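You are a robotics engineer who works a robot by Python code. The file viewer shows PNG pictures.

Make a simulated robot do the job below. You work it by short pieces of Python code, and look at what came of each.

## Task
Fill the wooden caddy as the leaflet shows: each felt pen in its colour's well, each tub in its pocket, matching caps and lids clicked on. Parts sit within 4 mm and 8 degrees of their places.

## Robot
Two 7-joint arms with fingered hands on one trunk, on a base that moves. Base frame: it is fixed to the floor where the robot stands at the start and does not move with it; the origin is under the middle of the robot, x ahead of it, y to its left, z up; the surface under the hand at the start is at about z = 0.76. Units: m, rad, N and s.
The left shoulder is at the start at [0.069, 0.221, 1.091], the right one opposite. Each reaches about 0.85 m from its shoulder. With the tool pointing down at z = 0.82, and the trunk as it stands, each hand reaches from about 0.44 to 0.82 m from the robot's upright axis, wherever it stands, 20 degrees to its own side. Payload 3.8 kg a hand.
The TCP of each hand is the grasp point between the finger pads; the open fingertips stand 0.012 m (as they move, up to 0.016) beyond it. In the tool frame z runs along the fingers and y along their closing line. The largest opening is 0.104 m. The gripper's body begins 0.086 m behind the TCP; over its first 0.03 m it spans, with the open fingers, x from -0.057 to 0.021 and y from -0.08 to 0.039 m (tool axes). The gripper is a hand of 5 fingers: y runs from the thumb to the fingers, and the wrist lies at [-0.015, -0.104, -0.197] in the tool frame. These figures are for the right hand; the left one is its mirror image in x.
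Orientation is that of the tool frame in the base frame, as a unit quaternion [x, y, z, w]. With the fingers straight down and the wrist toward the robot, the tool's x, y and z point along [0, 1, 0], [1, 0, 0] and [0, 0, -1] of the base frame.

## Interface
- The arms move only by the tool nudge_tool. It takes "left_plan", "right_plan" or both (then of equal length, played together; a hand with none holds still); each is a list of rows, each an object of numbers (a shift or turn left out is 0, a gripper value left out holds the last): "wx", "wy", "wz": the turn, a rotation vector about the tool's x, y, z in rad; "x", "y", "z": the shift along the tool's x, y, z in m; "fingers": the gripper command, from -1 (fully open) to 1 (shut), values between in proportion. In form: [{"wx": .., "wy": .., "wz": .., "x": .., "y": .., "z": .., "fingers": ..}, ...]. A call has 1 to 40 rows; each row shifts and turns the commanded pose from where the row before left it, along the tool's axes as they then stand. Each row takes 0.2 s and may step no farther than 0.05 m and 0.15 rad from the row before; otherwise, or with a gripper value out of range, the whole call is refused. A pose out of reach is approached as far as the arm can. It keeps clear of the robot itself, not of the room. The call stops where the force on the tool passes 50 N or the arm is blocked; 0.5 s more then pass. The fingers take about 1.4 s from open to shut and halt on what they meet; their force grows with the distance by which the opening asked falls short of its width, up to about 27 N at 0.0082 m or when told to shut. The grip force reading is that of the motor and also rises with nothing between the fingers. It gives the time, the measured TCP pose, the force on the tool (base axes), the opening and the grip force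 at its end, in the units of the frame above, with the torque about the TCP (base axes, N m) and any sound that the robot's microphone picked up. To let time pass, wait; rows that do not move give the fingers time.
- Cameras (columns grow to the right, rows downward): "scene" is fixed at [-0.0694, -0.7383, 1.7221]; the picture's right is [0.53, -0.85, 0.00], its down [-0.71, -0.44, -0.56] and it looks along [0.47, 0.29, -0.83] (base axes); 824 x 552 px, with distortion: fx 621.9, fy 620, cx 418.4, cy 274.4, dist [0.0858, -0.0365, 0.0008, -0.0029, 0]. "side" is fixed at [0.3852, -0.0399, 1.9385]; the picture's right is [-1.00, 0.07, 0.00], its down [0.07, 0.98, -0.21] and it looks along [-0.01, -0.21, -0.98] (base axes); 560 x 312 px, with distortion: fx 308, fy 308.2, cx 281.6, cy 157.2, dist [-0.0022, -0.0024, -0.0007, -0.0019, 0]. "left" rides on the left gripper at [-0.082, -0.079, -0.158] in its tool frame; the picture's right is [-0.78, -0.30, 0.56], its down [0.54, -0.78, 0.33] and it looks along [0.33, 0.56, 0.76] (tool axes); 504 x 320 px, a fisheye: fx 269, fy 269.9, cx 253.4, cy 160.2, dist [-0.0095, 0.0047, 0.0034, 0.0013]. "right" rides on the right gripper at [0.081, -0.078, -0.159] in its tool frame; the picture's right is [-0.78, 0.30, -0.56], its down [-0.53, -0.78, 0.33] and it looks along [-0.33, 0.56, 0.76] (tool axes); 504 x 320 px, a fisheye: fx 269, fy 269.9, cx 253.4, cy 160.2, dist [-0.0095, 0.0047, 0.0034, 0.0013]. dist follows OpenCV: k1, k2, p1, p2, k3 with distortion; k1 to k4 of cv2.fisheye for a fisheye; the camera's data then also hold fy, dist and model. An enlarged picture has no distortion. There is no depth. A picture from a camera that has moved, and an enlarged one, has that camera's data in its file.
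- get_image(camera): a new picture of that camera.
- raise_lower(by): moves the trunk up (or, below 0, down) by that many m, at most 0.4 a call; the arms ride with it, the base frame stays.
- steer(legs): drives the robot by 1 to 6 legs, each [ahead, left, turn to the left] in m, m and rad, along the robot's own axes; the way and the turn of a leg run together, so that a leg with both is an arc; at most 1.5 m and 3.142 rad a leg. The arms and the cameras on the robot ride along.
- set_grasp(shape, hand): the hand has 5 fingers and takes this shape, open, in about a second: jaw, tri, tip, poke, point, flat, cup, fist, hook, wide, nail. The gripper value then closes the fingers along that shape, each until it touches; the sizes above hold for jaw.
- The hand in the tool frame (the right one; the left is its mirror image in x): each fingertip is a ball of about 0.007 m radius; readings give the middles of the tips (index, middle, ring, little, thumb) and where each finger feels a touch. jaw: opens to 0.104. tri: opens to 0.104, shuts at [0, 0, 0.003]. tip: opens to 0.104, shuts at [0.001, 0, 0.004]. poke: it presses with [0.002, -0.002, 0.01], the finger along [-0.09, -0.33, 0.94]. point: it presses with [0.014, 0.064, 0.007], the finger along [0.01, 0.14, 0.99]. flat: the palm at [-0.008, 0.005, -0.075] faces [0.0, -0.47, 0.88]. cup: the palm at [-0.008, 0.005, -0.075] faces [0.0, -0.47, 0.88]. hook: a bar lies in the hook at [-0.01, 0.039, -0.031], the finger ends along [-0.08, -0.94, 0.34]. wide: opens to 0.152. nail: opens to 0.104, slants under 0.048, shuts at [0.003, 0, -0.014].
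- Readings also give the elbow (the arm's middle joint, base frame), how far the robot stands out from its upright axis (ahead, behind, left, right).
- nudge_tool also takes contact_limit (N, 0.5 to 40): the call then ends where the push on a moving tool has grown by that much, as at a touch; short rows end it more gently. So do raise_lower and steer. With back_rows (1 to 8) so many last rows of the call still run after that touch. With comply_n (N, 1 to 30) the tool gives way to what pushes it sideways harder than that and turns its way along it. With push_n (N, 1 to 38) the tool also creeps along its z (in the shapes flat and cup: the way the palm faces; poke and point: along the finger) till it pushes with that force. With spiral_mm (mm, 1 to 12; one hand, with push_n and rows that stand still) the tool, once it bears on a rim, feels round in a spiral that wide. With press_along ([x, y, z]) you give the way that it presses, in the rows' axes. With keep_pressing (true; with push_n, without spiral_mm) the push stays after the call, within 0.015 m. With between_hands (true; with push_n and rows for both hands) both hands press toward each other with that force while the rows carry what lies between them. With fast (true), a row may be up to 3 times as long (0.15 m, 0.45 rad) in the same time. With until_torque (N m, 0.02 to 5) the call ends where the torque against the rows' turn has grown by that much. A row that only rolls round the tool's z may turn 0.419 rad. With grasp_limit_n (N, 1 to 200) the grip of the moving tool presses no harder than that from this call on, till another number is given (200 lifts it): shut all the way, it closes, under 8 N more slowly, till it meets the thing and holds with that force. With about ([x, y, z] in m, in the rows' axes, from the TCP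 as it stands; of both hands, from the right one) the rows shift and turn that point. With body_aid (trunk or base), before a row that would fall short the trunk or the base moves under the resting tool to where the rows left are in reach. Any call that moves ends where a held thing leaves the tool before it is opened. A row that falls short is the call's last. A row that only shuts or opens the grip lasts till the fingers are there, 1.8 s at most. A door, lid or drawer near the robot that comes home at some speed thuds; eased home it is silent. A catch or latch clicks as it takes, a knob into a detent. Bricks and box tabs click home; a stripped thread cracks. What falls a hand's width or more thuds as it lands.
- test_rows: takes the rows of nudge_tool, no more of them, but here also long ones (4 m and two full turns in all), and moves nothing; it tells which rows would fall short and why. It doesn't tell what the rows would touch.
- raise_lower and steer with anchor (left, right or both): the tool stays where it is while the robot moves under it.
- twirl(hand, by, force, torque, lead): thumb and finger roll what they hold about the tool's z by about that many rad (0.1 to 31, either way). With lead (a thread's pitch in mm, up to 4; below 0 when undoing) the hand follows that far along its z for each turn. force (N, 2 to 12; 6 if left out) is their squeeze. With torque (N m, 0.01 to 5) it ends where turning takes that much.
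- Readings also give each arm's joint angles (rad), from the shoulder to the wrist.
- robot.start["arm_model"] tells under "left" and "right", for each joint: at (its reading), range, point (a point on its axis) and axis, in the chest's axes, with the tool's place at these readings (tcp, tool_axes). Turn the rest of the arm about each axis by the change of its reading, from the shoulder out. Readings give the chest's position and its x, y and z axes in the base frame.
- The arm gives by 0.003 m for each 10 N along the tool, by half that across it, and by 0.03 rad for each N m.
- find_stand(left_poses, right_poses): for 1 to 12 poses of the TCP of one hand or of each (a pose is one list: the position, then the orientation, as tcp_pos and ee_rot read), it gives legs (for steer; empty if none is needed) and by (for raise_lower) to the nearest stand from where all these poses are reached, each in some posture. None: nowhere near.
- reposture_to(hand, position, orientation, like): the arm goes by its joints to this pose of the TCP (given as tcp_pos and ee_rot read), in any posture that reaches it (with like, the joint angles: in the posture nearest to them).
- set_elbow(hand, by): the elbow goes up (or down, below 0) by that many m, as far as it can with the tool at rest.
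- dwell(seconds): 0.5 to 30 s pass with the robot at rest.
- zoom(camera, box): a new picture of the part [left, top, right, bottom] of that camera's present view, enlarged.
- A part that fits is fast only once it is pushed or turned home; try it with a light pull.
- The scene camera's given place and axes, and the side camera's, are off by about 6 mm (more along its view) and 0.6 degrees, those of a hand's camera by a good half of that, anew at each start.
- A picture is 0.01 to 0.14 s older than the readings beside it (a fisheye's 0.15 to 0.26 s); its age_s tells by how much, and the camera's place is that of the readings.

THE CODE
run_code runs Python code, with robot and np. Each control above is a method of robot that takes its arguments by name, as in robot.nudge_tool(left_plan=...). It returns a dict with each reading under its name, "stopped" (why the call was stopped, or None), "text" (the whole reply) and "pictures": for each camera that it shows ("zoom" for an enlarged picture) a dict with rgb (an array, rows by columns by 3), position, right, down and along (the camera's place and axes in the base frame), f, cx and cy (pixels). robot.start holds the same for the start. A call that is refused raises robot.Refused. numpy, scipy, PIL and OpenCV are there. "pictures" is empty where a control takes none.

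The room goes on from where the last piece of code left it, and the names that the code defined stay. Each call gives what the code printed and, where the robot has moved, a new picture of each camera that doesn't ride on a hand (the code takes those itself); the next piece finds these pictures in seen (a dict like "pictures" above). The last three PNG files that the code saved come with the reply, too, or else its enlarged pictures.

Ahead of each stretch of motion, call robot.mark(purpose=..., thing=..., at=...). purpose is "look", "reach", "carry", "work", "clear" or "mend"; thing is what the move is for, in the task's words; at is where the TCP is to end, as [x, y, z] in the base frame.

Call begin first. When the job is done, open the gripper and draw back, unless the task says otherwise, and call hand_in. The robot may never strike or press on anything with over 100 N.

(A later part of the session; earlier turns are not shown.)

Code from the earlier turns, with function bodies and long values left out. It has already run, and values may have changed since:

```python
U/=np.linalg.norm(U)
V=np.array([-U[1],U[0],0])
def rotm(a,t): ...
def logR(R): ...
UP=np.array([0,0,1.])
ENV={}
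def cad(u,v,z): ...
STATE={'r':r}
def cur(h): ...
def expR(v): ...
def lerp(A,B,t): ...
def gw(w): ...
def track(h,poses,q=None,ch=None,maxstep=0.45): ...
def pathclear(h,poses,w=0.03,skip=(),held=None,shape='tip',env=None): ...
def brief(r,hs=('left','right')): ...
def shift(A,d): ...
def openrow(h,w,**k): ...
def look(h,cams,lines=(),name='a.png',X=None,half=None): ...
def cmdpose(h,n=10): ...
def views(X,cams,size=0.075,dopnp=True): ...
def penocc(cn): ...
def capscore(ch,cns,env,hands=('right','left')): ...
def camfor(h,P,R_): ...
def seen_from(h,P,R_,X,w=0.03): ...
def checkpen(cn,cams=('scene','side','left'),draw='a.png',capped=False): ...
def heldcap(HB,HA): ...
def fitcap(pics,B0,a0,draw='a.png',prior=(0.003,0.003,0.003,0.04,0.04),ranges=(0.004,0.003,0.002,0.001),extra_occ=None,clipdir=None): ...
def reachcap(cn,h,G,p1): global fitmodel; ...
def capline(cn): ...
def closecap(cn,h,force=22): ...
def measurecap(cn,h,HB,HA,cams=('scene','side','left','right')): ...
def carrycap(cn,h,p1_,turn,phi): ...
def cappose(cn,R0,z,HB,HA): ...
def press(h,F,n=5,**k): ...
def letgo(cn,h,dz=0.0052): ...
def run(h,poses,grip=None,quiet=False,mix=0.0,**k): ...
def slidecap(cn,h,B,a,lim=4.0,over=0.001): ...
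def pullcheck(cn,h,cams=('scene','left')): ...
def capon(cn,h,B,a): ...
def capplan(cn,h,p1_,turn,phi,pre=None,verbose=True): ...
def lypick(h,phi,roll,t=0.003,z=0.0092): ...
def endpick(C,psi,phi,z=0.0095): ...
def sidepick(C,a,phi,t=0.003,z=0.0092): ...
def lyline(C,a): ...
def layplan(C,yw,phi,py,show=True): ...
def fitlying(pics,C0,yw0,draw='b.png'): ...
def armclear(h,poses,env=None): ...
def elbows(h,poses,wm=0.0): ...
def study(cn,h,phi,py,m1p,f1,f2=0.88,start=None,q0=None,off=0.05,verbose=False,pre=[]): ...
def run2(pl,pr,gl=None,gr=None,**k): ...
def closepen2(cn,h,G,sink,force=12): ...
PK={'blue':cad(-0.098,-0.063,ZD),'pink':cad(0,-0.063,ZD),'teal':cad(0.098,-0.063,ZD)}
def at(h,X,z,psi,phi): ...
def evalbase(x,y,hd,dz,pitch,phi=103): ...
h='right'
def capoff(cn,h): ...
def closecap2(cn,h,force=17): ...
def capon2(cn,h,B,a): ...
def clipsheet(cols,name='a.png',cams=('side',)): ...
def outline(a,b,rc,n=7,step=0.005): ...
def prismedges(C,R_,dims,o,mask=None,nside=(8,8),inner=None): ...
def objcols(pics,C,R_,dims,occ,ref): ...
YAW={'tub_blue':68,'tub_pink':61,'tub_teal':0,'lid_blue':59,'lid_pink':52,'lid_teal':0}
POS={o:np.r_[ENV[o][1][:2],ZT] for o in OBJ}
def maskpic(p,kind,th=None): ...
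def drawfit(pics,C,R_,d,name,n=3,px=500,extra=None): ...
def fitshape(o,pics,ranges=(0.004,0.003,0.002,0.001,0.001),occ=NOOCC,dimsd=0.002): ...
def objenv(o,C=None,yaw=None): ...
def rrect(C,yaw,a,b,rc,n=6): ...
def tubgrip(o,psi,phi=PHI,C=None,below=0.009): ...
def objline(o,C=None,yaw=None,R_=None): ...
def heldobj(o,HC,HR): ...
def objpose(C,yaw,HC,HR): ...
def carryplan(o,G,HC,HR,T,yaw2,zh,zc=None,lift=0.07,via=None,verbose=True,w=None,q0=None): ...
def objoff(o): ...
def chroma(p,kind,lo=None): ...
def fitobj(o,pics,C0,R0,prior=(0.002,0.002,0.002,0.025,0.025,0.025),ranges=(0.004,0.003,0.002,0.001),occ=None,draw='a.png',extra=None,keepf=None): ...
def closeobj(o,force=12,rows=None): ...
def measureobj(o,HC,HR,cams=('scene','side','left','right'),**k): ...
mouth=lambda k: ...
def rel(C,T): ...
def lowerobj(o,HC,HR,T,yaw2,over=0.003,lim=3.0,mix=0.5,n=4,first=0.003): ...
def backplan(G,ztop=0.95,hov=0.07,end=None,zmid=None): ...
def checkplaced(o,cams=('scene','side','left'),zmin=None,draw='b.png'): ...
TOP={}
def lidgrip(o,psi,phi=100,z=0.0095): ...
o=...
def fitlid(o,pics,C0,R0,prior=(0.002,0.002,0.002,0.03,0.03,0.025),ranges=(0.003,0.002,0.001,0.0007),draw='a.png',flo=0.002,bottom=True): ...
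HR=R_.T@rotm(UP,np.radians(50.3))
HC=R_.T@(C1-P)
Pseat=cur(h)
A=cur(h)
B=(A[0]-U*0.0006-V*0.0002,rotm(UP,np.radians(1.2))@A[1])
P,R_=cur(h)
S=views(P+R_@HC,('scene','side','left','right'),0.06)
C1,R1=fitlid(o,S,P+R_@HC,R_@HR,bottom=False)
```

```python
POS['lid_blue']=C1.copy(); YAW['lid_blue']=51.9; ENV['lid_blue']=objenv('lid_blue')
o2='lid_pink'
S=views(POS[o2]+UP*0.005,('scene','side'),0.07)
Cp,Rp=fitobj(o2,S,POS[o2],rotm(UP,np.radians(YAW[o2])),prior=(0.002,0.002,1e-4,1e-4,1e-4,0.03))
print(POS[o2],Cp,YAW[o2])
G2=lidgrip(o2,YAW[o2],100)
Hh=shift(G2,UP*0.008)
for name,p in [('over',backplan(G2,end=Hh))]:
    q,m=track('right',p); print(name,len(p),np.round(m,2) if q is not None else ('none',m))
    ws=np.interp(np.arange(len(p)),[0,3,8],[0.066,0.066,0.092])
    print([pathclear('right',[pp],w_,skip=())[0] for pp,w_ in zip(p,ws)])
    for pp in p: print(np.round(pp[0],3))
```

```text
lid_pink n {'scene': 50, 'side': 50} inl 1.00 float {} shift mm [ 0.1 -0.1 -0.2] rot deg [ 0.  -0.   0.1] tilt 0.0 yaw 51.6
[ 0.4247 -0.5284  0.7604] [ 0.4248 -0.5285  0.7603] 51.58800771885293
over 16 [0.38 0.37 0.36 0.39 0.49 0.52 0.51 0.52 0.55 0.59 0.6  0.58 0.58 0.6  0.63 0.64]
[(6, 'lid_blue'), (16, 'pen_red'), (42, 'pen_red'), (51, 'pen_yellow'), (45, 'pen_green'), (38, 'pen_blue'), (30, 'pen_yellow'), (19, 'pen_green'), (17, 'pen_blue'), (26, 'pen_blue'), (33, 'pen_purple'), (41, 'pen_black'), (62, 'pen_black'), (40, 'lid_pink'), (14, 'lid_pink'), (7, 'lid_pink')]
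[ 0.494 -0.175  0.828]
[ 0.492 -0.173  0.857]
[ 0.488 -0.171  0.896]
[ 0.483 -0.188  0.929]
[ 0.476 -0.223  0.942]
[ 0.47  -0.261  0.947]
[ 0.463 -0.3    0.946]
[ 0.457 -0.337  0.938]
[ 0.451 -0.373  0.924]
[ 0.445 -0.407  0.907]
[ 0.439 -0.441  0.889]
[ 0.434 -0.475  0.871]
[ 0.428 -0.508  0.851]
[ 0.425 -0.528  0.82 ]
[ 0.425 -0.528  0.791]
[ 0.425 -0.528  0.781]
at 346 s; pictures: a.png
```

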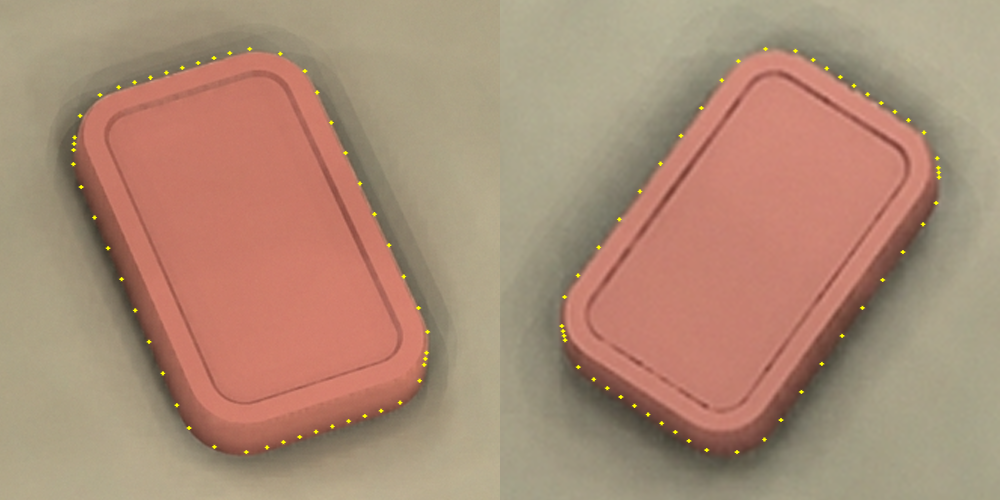

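```python
robot.mark(purpose='clear',thing='blue lid',at=[float(x) for x in cur(h)[0]+UP*0.08])
r=openrow(h,0.067); brief(r,(h,))
o='lid_pink'; G=G2
p=backplan(G,ztop=0.96,end=shift(G,UP*0.008)); ws=np.interp(np.arange(len(p)),[0,2,8],[0.067,0.067,0.092])
print(min(pathclear('right',[pp],w_)[0] for pp,w_ in zip(p[1:-1],ws[1:-1])))
robot.mark(purpose='reach',thing='pink lid',at=[float(x) for x in G[0]])
r=run(h,p,grip=[gw(w_) for w_ in ws],mix=0.2)
objoff(o)
S=look(h,('scene','side','right'),objline(o),X=POS[o]+UP*0.005,half={'scene':50,'side':30,'left':80,'right':120})
```

```text
t 347.1 stopped: None
right [0.4947, -0.176, 0.8179] [0.316, 0.945, -0.029, 0.084] F [0.0, 0.0, 1.0] T [-0.01, 0.04, -0.03] w 0.066 gf 0.0 q [1.223, -0.024, -1.042, 1.267, 0.681, -1.192, -0.021] tips [-0.0001, 0.0396, 0.0035] [-0.0004, -0.0421, 0.0031]
  > left_mean force: [-0.21, 0.02, 0.16]
  > right_mean force: [0.1, 0.0, 0.38]
  > right joints allow a turn about the tool's z of: [1.571, -0.873]
(14, 'lid_pink')
t 351.0 stopped: None
right [0.4247, -0.5277, 0.7813] [0.329, 0.941, -0.029, 0.08] F [-0.1, 0.6, 0.0] T [-0.01, 0.0, 0.02] w 0.0915 gf 0.2 q [0.747, 0.934, -0.627, 1.869, 1.159, -1.075, -0.443] tips [-0.0004, 0.0538, 0.0036] [-0.0001, -0.0532, 0.0031]
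  > right joints allow a turn about the tool's z of: [2.793, -2.793]
C-M before [-1.4731  0.798   0.287 ] err mm [-0.0114  0.2931  0.3446] deg [ 0.064   0.2588 -0.1398]
axis in tool (measured) [ 0.098  -0.5158  3.0352] (commanded) [-0.2731  0.6216  2.4869] tips [[-0.0004, 0.0538, 0.0036], [-0.0001, -0.0532, 0.0031]] heights [17.2668 17.9159]
at 351 s; pictures: scene, side, a.png
```

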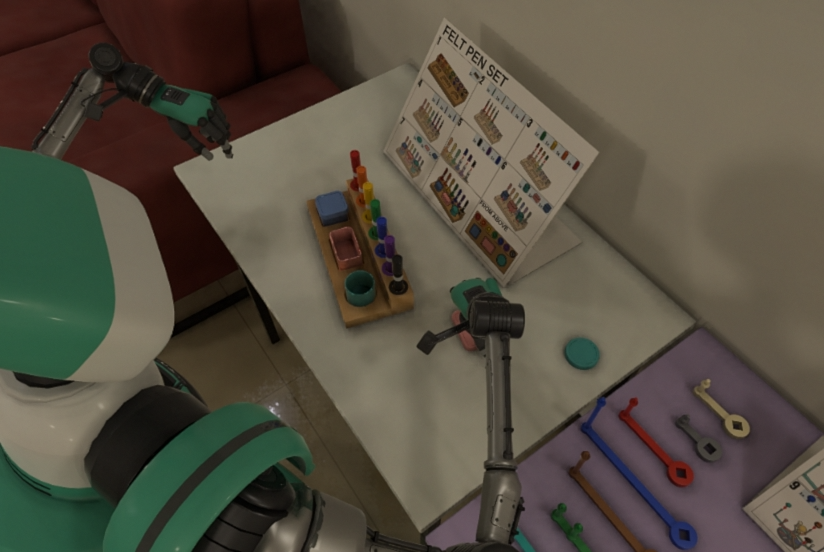

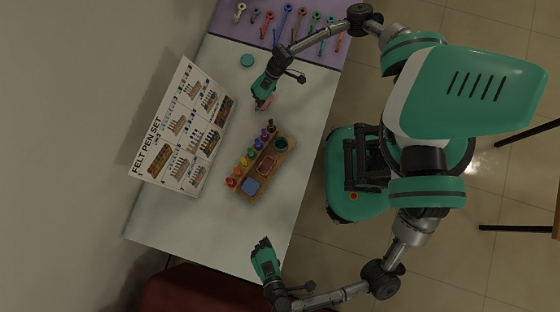

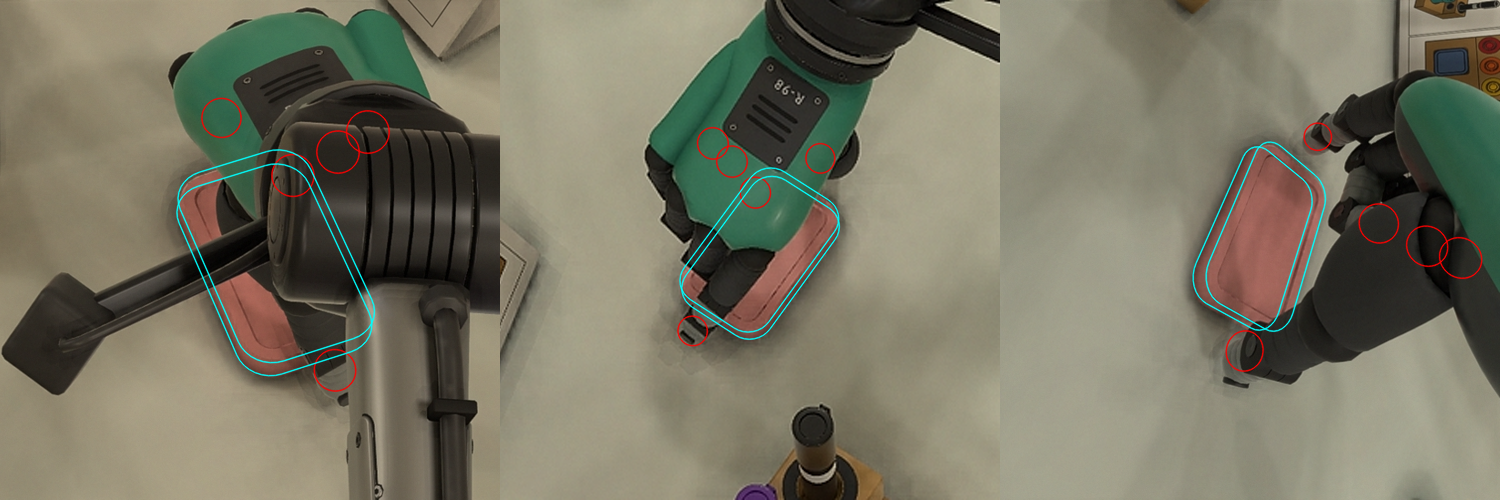

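```python
G=(G[0],G[1]@rotm(np.array([1.,0,0]),np.radians(0.7)))
t=np.array(r[h+'_fingertips']); print((t[[0,4]]@G[1].T)[:,2]*1000)
r=run(h,[shift(G,UP*0.003),shift(G,-UP*0.001),shift(G,-UP*0.005)],contact_limit=2,mix=0.4)
objoff(o)
S=look(h,('scene','side','right'),objline(o),X=POS[o]+UP*0.005,half={'scene':50,'side':30,'left':80,'right':120})
```

```text
[-4.1229 -2.3952]
t 352.4 stopped: stopped in row 3 (right hand): the force on the tool changed by as much as was asked; the commanded pose now lies on the row's line, as far along as the tool got
right [0.4239, -0.5284, 0.7693] [0.328, 0.94, -0.031, 0.083] F [0.9, 0.3, 1.9] T [0.04, -0.03, 0.0] w 0.0902 gf 0.1 q [0.733, 0.925, -0.637, 1.855, 1.138, -1.052, -0.454] tips [-0.0004, 0.0538, 0.0036] [-0.0001, -0.0532, 0.0031]
  > right_touch: [[0.0005, 0.0543, 0.0099], -, -, -, [0.0016, -0.0538, 0.0106]]
  > right joints allow a turn about the tool's z of: [2.793, -2.793]
  > stopped in row 3 (right hand): the force on the tool changed by as much as was asked; the commanded pose now lies on the row's line, as far along as the tool got
C-M before [-0.9271 -0.7329 -0.5802] err mm [-0.8114 -0.4069  1.3446] deg [ 0.2628 -0.4239  0.0439]
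axis in tool (measured) [-0.0681  0.5353  3.0628] (commanded) [ 0.2988 -0.059   3.1325] tips [[-0.0004, 0.0538, 0.0036], [-0.0001, -0.0532, 0.0031]] heights [5.172  6.0216]
at 352 s; pictures: scene, side, a.png
```

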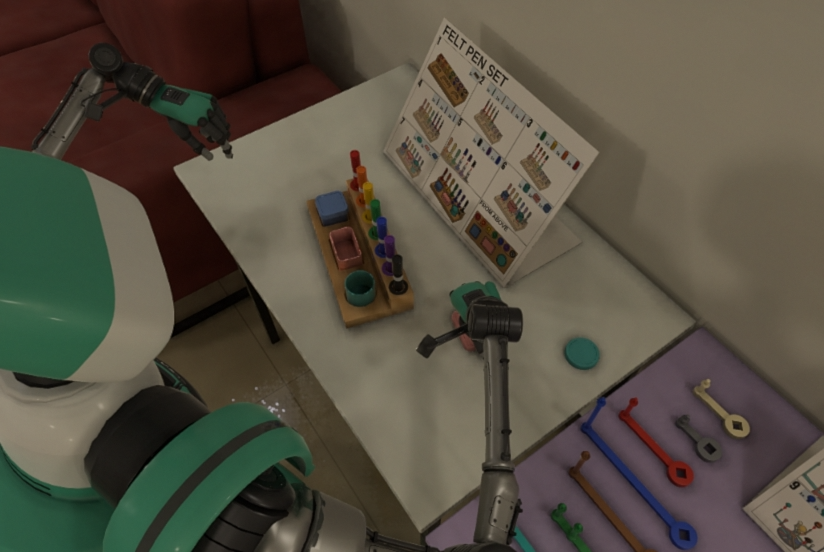

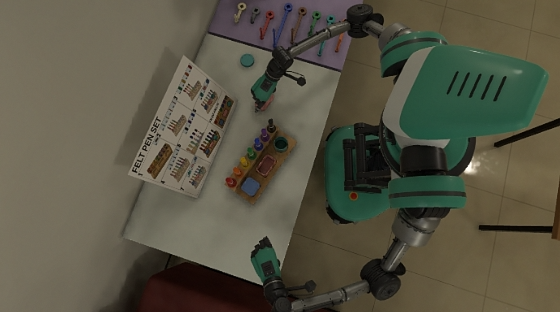

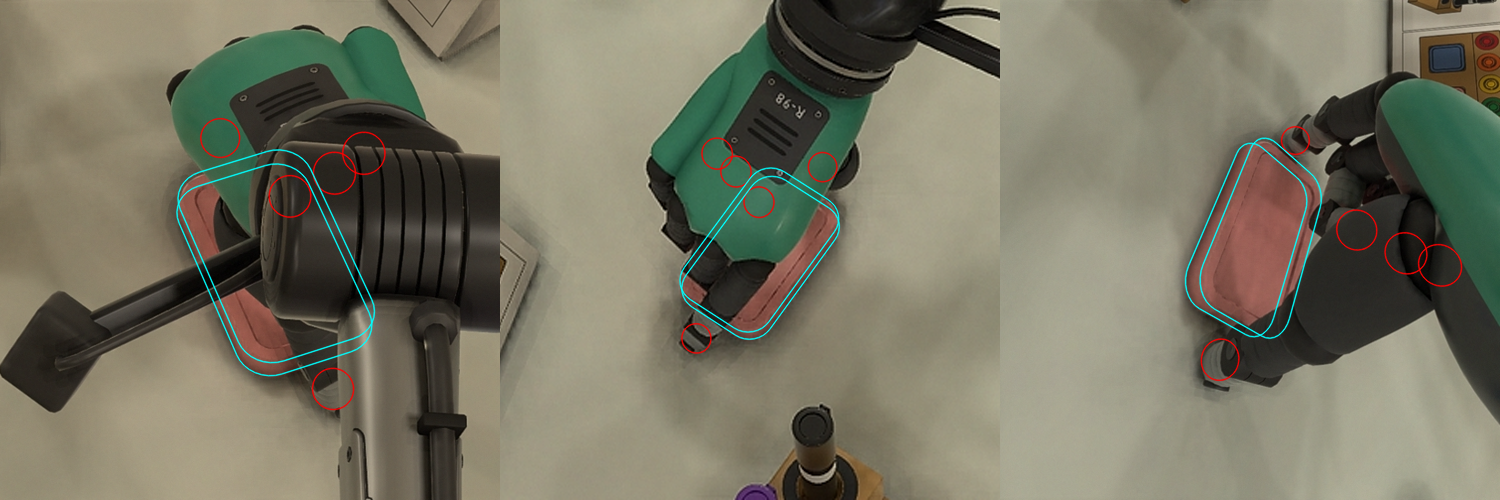

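```python
r=robot.nudge_tool(right_plan=[dict(z=-0.0005),dict(fingers=1.0),dict(z=0.0),dict(z=0.0),dict(z=0.0)],grasp_limit_n=12); STATE['r']=r; brief(r,(h,))
objoff(o)
S=look(h,('scene','side','right'),objline(o),X=POS[o]+UP*0.005,half={'scene':50,'side':30,'left':80,'right':120})
```

```text
t 353.9 stopped: None
right [0.425, -0.5285, 0.7713] [0.328, 0.94, -0.031, 0.082] F [1.9, 0.0, 1.7] T [0.11, -0.06, -0.04] w 0.0724 gf 11.8 q [0.737, 0.927, -0.637, 1.857, 1.141, -1.059, -0.45] tips [-0.0002, 0.045, 0.0037] [0.0007, -0.0433, 0.0028]
  > left_mean force: [-0.05, -0.11, 0.08]
  > right_mean force: [0.29, 0.51, 2.1]
  > right_touch: [[0.0001, 0.0408, 0.005], -, -, -, [0.0001, -0.0398, 0.0047]]
  > right joints allow a turn about the tool's z of: [2.793, -2.793]
axis in tool (measured) [ 0.8356 -0.0691  2.9039] (commanded) [ 0.3643 -0.2887  1.9129] tips [[-0.0002, 0.045, 0.0037], [0.0007, -0.0433, 0.0028]] heights [7.0408 8.1665]
at 354 s; pictures: scene, side, a.png
```

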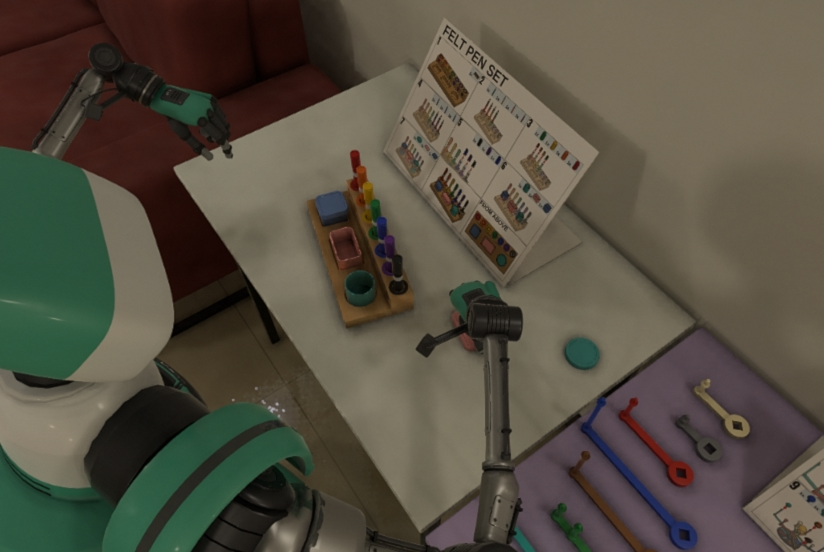

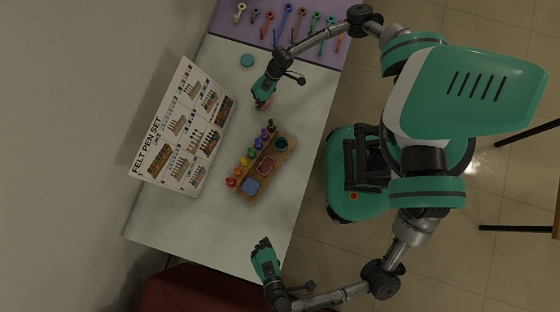

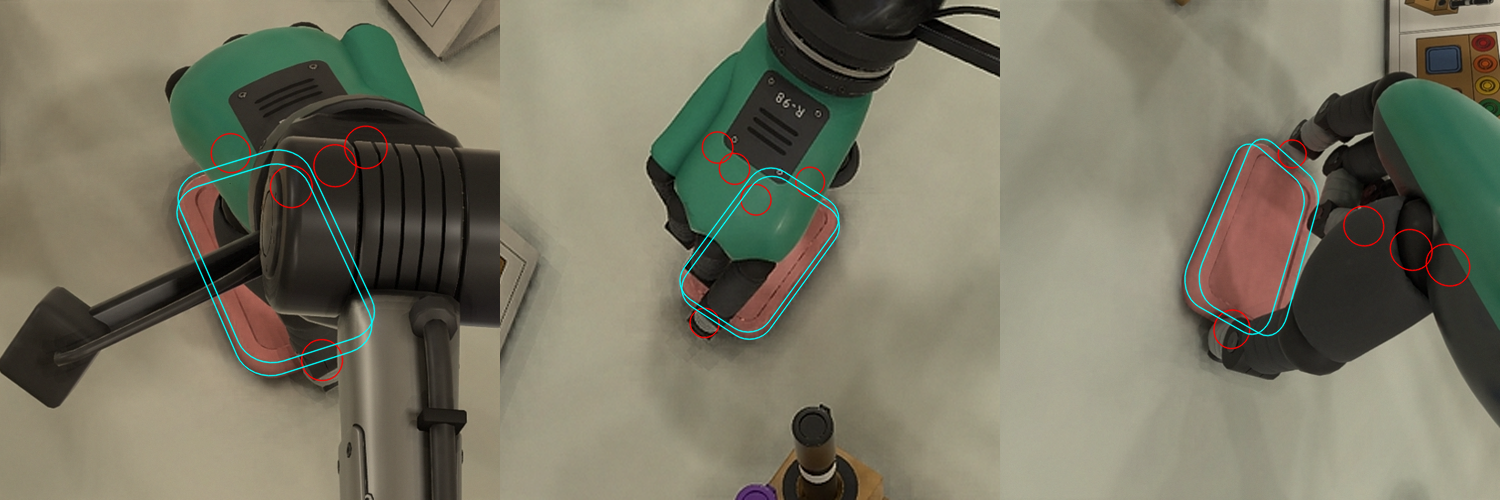

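```python
P,R_=cur(h); HC=R_.T@(POS[o]-P); HC[1]=(0.0408-0.0398)/2; HR=R_.T@rotm(UP,np.radians(YAW[o])); print(HC*1000)
k='pink'; Tt=TOP[k][0]; T=Tt-UP*0.0068; ytub=np.degrees(np.arctan2(TOP[k][1][1,0],TOP[k][1][0,0])); print(ytub)
E,p2=carryplan(o,cur(h),HC,HR,T,ytub,Tt[2]+0.010,zc=0.858,lift=0.075,via=[(cad(0.215,-0.060,0),0.8),(cad(0.11,-0.072,0),1.0)],w=0.075)
for p in p2: print(np.round(p[0],3),rel(p[0],PK['pink']))
```

```text
[ 2.2063  0.5    10.6294]
51.12462901704272
14 margin [0.65 0.62 0.54 0.41 0.29 0.18 0.13 0.19 0.29 0.41 0.54 0.59 0.64 0.67 0.69]
hand (-1, 'tub_pink') end open [(5, 'tub_pink')]
[(38, 'held:table'), (60, 'held:bar'), (43, 'pen_black'), (28, 'pen_black'), (30, 'pen_black'), (37, 'held:pen_black'), (24, 'pen_black'), (22, 'pen_black'), (22, 'pen_purple'), (19, 'pen_blue'), (15, 'pen_green'), (11, 'pen_green'), (9, 'pen_green')]
[ 0.425 -0.528  0.781] [218.7 165.7  10.3]
[ 0.425 -0.528  0.809] [218.7 165.7  38.4]
[ 0.414 -0.519  0.841] [218.3 150.9  70.3]
[ 0.387 -0.496  0.853] [217.5 115.8  82.5]
[ 0.358 -0.472  0.858] [216.7  78.8  87.9]
[ 0.332 -0.447  0.863] [213.7  41.9  93. ]
[ 0.316 -0.414  0.868] [197.6   9.2  97.3]
[ 0.328 -0.379  0.869] [163.1  -2.9  98.4]
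[ 0.349 -0.348  0.869] [125.9  -6.5  98.1]
[ 0.371 -0.318  0.867] [88.5 -7.8 96.9]
[ 0.396 -0.29   0.865] [51.2 -6.8 94.6]
[ 0.42  -0.262  0.862] [14.  -5.1 91.2]
[ 0.432 -0.255  0.841] [ 1.3 -0.7 70.6]
[ 0.433 -0.256  0.832] [ 1.3  1.1 61.5]
at 354 s; pictures: none, as the robot has not moved
```

```python
E,p2=carryplan(o,cur(h),HC,HR,T-V*0.001,ytub,Tt[2]+0.010,zc=0.858,lift=0.075,via=[(cad(0.215,-0.060,0),0.8),(cad(0.11,-0.072,0),1.0)],w=0.075,verbose=False)
robot.mark(purpose='carry',thing='pink lid',at=[float(x) for x in objpose(T,ytub,HC,HR)[0]])
r=run(h,p2[:2],mix=0.2)
if r['stopped'] is None and r['right_gripper_force']>10 and r['right_width']>0.070:
    r=run(h,p2[2:]+[E,E],mix=0.0)
P,R_=cur(h); print('commanded lid', rel(cmdpose(h)+R_@HC,Tt),'measured',rel(P+R_@HC,Tt))
S=views(P+R_@HC,('scene','side','left','right'),0.07)
C1,R1=fitlid(o,S,P+R_@HC,R_@HR,bottom=False)
```

```text
t 354.8 stopped: None
right [0.4249, -0.5287, 0.8081] [0.327, 0.941, -0.033, 0.082] F [-1.3, -1.2, 1.0] T [0.01, -0.01, 0.04] w 0.0729 gf 11.4 q [0.791, 0.942, -0.609, 1.897, 1.175, -1.138, -0.419] tips [-0.0002, 0.045, 0.0037] [0.0007, -0.0433, 0.0028]
  > right_touch: [[-0.0007, 0.0392, 0.0051], -, -, -, [-0.0002, -0.0385, 0.0038]]
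  > right joints allow a turn about the tool's z of: [1.92, -2.793]
C-M before [-0.0981  0.3367 -1.0465] err mm [-0.1    -0.2    -0.7351] deg [-0.2214  0.0882  0.1266]
t 357.9 stopped: None
right [0.4324, -0.2557, 0.8301] [0.332, 0.939, -0.033, 0.08] F [0.2, 0.4, -0.3] T [-0.01, -0.01, -0.03] w 0.0729 gf 11.9 q [1.089, 0.271, -0.99, 1.749, 0.682, -1.351, 0.089] tips [-0.0002, 0.045, 0.0037] [0.0009, -0.0444, 0.0026]
  > left_mean force: [0.23, -0.09, -0.11]
  > right_mean force: [-0.02, 0.18, -0.11]
  > right_touch: [[0.0, 0.0387, 0.0051], -, -, -, [0.0016, -0.0393, 0.0039]]
  > right joints allow a turn about the tool's z of: [1.571, -2.094]
C-M before [-0.1901  0.2588  0.5556] err mm [ 0.2146 -0.3328 -1.8001] deg [-0.1052  0.2677 -0.0314]
commanded lid [ 0.  -1.8  9.2] measured [ 0.2 -0.7  8.2]
left 14 true-read at TCP mm [-0.5946 -0.8136 -0.7202] rot deg [-0.1142  0.0464 -0.0806] rms 0.18495556704146343
right 3 true-read at TCP mm [-0.3246  0.7558  0.1669] rot deg [-0.0008 -0.0018  0.0334] rms 0.09653649518526818
lid_pink n {'scene': 0, 'side': 5, 'left': 23, 'right': 22} inl 1.00 float {'left': [-0.2, 0.0, 0.0], 'right': [-0.1, 0.1, -0.0]} shift mm [-0.7  0.3 -2. ] rot deg [-0.8  0.3 -0.1] tilt 1.0 yaw 51.0
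lid bottom rel. tub top (U,V,z) [ 0.4 -1.4  6.2] normal (U,V) deg [-1.  -0.1]
at 358 s; pictures: scene, side, a.png
```

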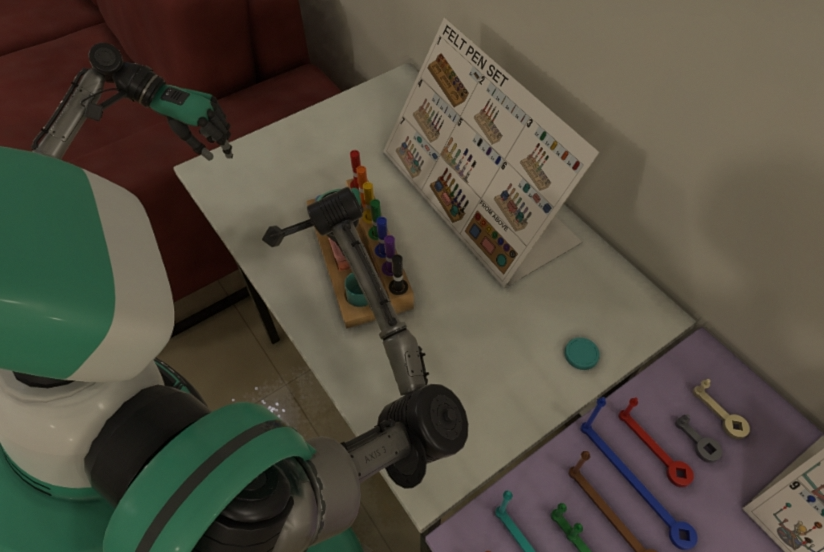

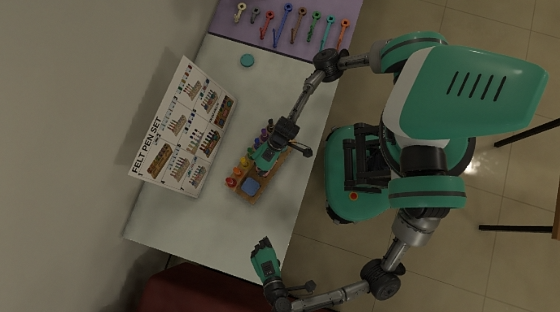

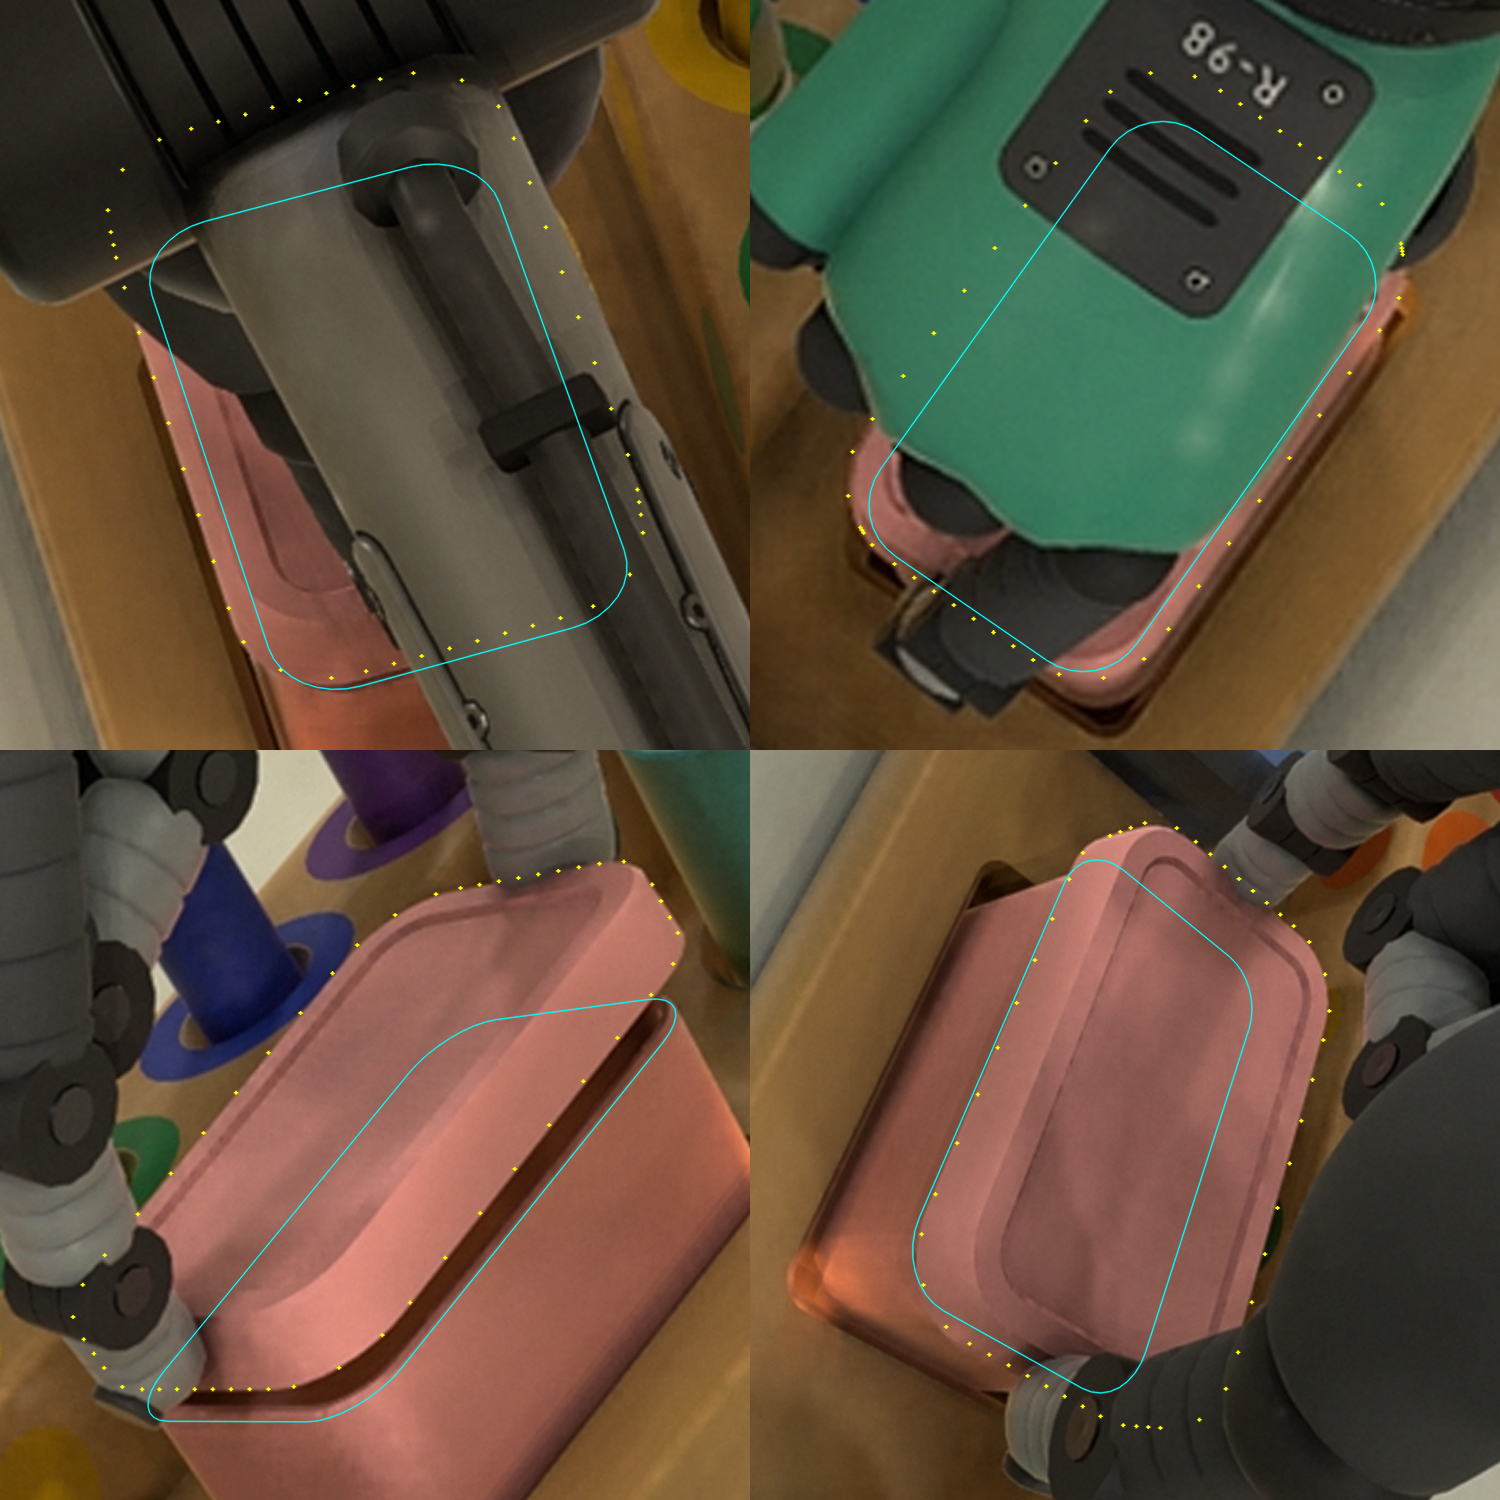

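```python
P,R_=cur(h); HC=R_.T@(C1+V*0.0003-P); HRn=R_.T@R1
Rmid=expR(0.8*logR(R1@(R_@HR).T))@(R_@HR); HR=R_.T@Rmid
A=objpose(Tt+UP*0.003,ytub,HC,HR)
r=run(h,[A]+[shift(A,-UP*z) for z in (0.003,0.006,0.009,0.012)],contact_limit=3,mix=0.4)
P,R_=cur(h); print('commanded lid', rel(cmdpose(h)+R_@HC,Tt),'measured',rel(P+R_@HC,Tt))
S=views(P+R_@HC,('scene','side','left','right'),0.07)
C1,R1=fitlid(o,S,P+R_@HC,R_@HR,bottom=False)
```

```text
t 359.7 stopped: stopped in row 5 (right hand): the force on the tool changed by as much as was asked; the commanded pose now lies on the row's line, as far along as the tool got
right [0.4334, -0.255, 0.8174] [0.332, 0.939, -0.026, 0.084] F [0.0, -0.4, 1.9] T [-0.04, 0.01, -0.02] w 0.0733 gf 12.2 q [1.065, 0.283, -0.998, 1.745, 0.661, -1.311, 0.082] tips [0.0002, 0.0435, 0.0037] [0.0009, -0.0444, 0.0026]
  > right_touch: [[0.0002, 0.0387, 0.0049], -, -, -, [0.0013, -0.0394, 0.0037]]
  > right joints allow a turn about the tool's z of: [1.745, -2.094]
  > stopped in row 5 (right hand): the force on the tool changed by as much as was asked; the commanded pose now lies on the row's line, as far along as the tool got
C-M before [-0.7705  0.8358  1.0378] err mm [-0.0122  1.2667  2.5397] deg [-0.1139 -0.218  -0.0216]
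commanded lid [-0.3  0.2 -6.1] measured [-1.  -0.7 -6.5]
left 14 true-read at TCP mm [-0.4405 -0.948  -1.0764] rot deg [-0.1062  0.0649 -0.0713] rms 0.1890487908912634
right 4 true-read at TCP mm [-0.6157  0.8102 -0.6705] rot deg [0.0096 0.0337 0.0192] rms 0.20775569594646714
lid_pink n {'scene': 0, 'side': 5, 'left': 20, 'right': 19} inl 0.98 float {'left': [-0.2, -0.1, 0.1], 'right': [-0.1, 0.1, -0.1]} shift mm [ 0.5 -1.6  0.2] rot deg [-1.  -0.5 -0.7] tilt 1.3 yaw 50.4
lid bottom rel. tub top (U,V,z) [-0.1  0.6 -6.2] normal (U,V) deg [-0.4 -1.2]
at 360 s; pictures: scene, side, a.png
```

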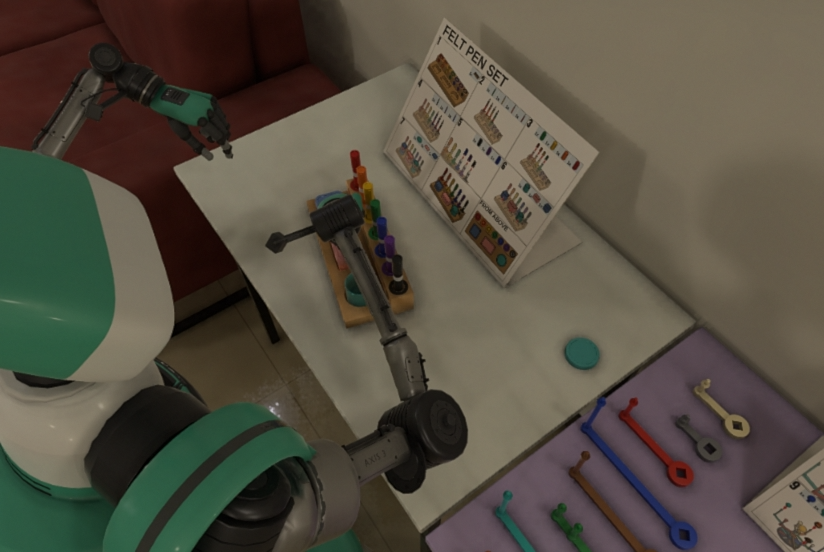

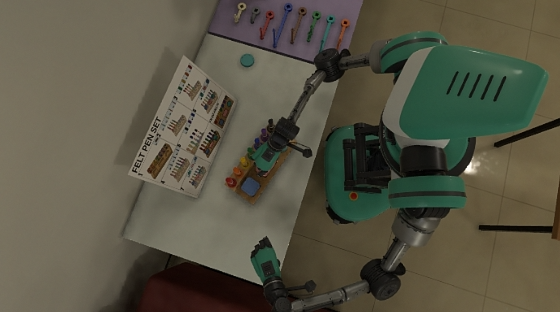

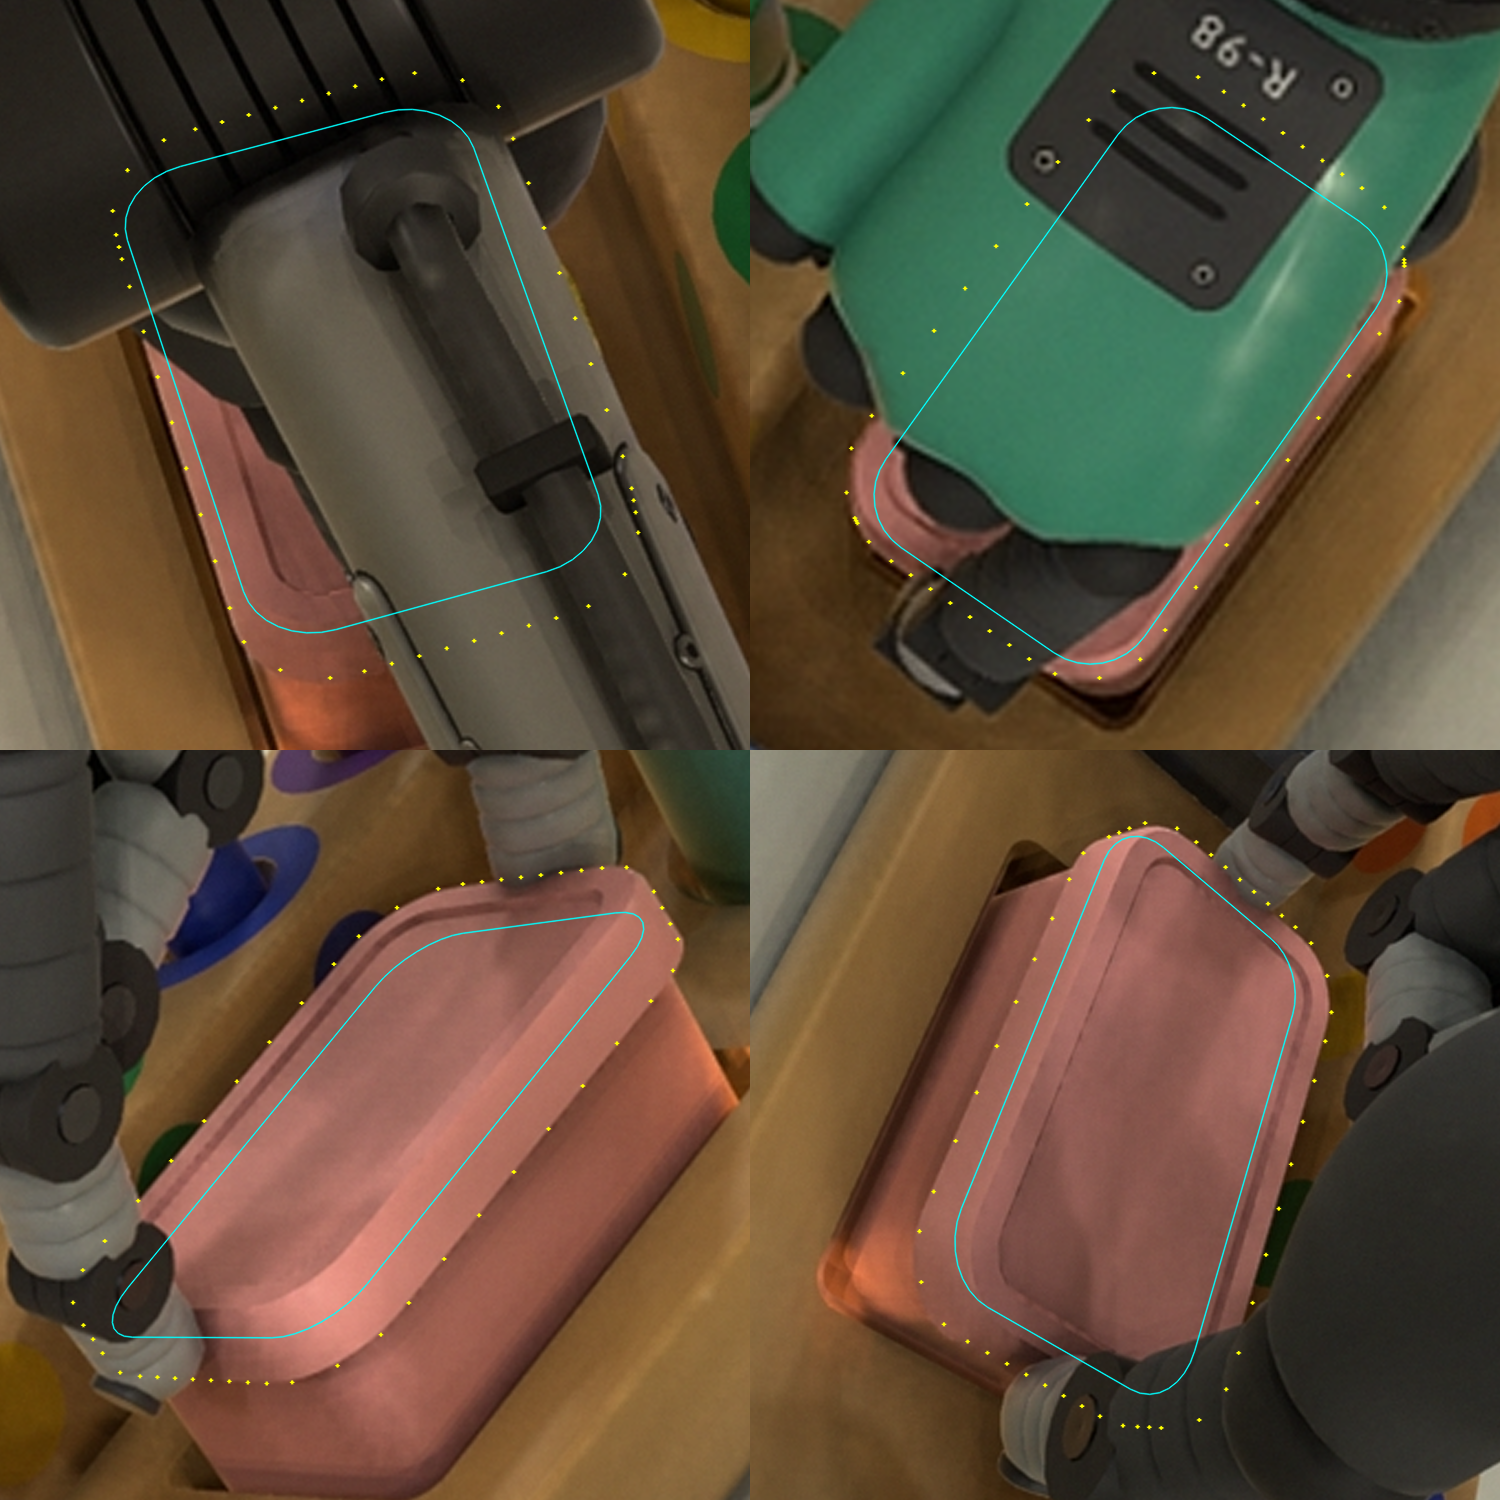

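```python
robot.mark(purpose='work',thing='pink lid',at=[float(x) for x in cur(h)[0]-UP*0.002])
HC=R_.T@(C1-P); P0=P.copy()
r=press(h,12,n=6,grasp_limit_n=16)
P,R_=cur(h)
S=views(P+R_@HC,('scene','side','left','right'),0.07)
C1,R1=fitlid(o,S,P+R_@HC,R_@HR,bottom=False)
```

```text
t 361.1 stopped: None
right [0.4331, -0.2552, 0.8154] [0.333, 0.939, -0.024, 0.087] F [-1.6, -1.0, 10.8] T [-0.06, 0.01, -0.02] w 0.0733 gf 16.1 q [1.058, 0.284, -1.0, 1.744, 0.654, -1.3, 0.08] tips [-0.0011, 0.0441, 0.0039] [-0.0004, -0.0442, 0.0036]
  > left_mean force: [0.01, 0.14, 0.06]
  > right_mean force: [-1.26, 0.87, 8.51]
  > right_touch: [[-0.0013, 0.0397, 0.0046], -, -, -, [0.0, -0.0399, 0.004]]
  > right joints allow a turn about the tool's z of: [1.745, -2.094]
moved mm [-0.3 -0.2 -2. ]
left 14 true-read at TCP mm [-0.5789  0.9762 -1.1208] rot deg [-0.0996  0.0688  0.0031] rms 0.15683415196760128
right 4 true-read at TCP mm [-0.1468  0.1711 -0.5137] rot deg [ 0.0015  0.0212 -0.0104] rms 0.1745780925206584
lid_pink n {'scene': 1, 'side': 5, 'left': 19, 'right': 18} inl 1.00 float {'left': [-0.2, 0.0, -0.0], 'right': [-0.1, 0.2, 0.1]} shift mm [0.3 0.  1.5] rot deg [-0.6 -0.3 -0.4] tilt 1.1 yaw 50.7
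lid bottom rel. tub top (U,V,z) [ 0.   0.8 -6.7] normal (U,V) deg [ 0.1 -1. ]
at 361 s; pictures: scene, side, a.png
```

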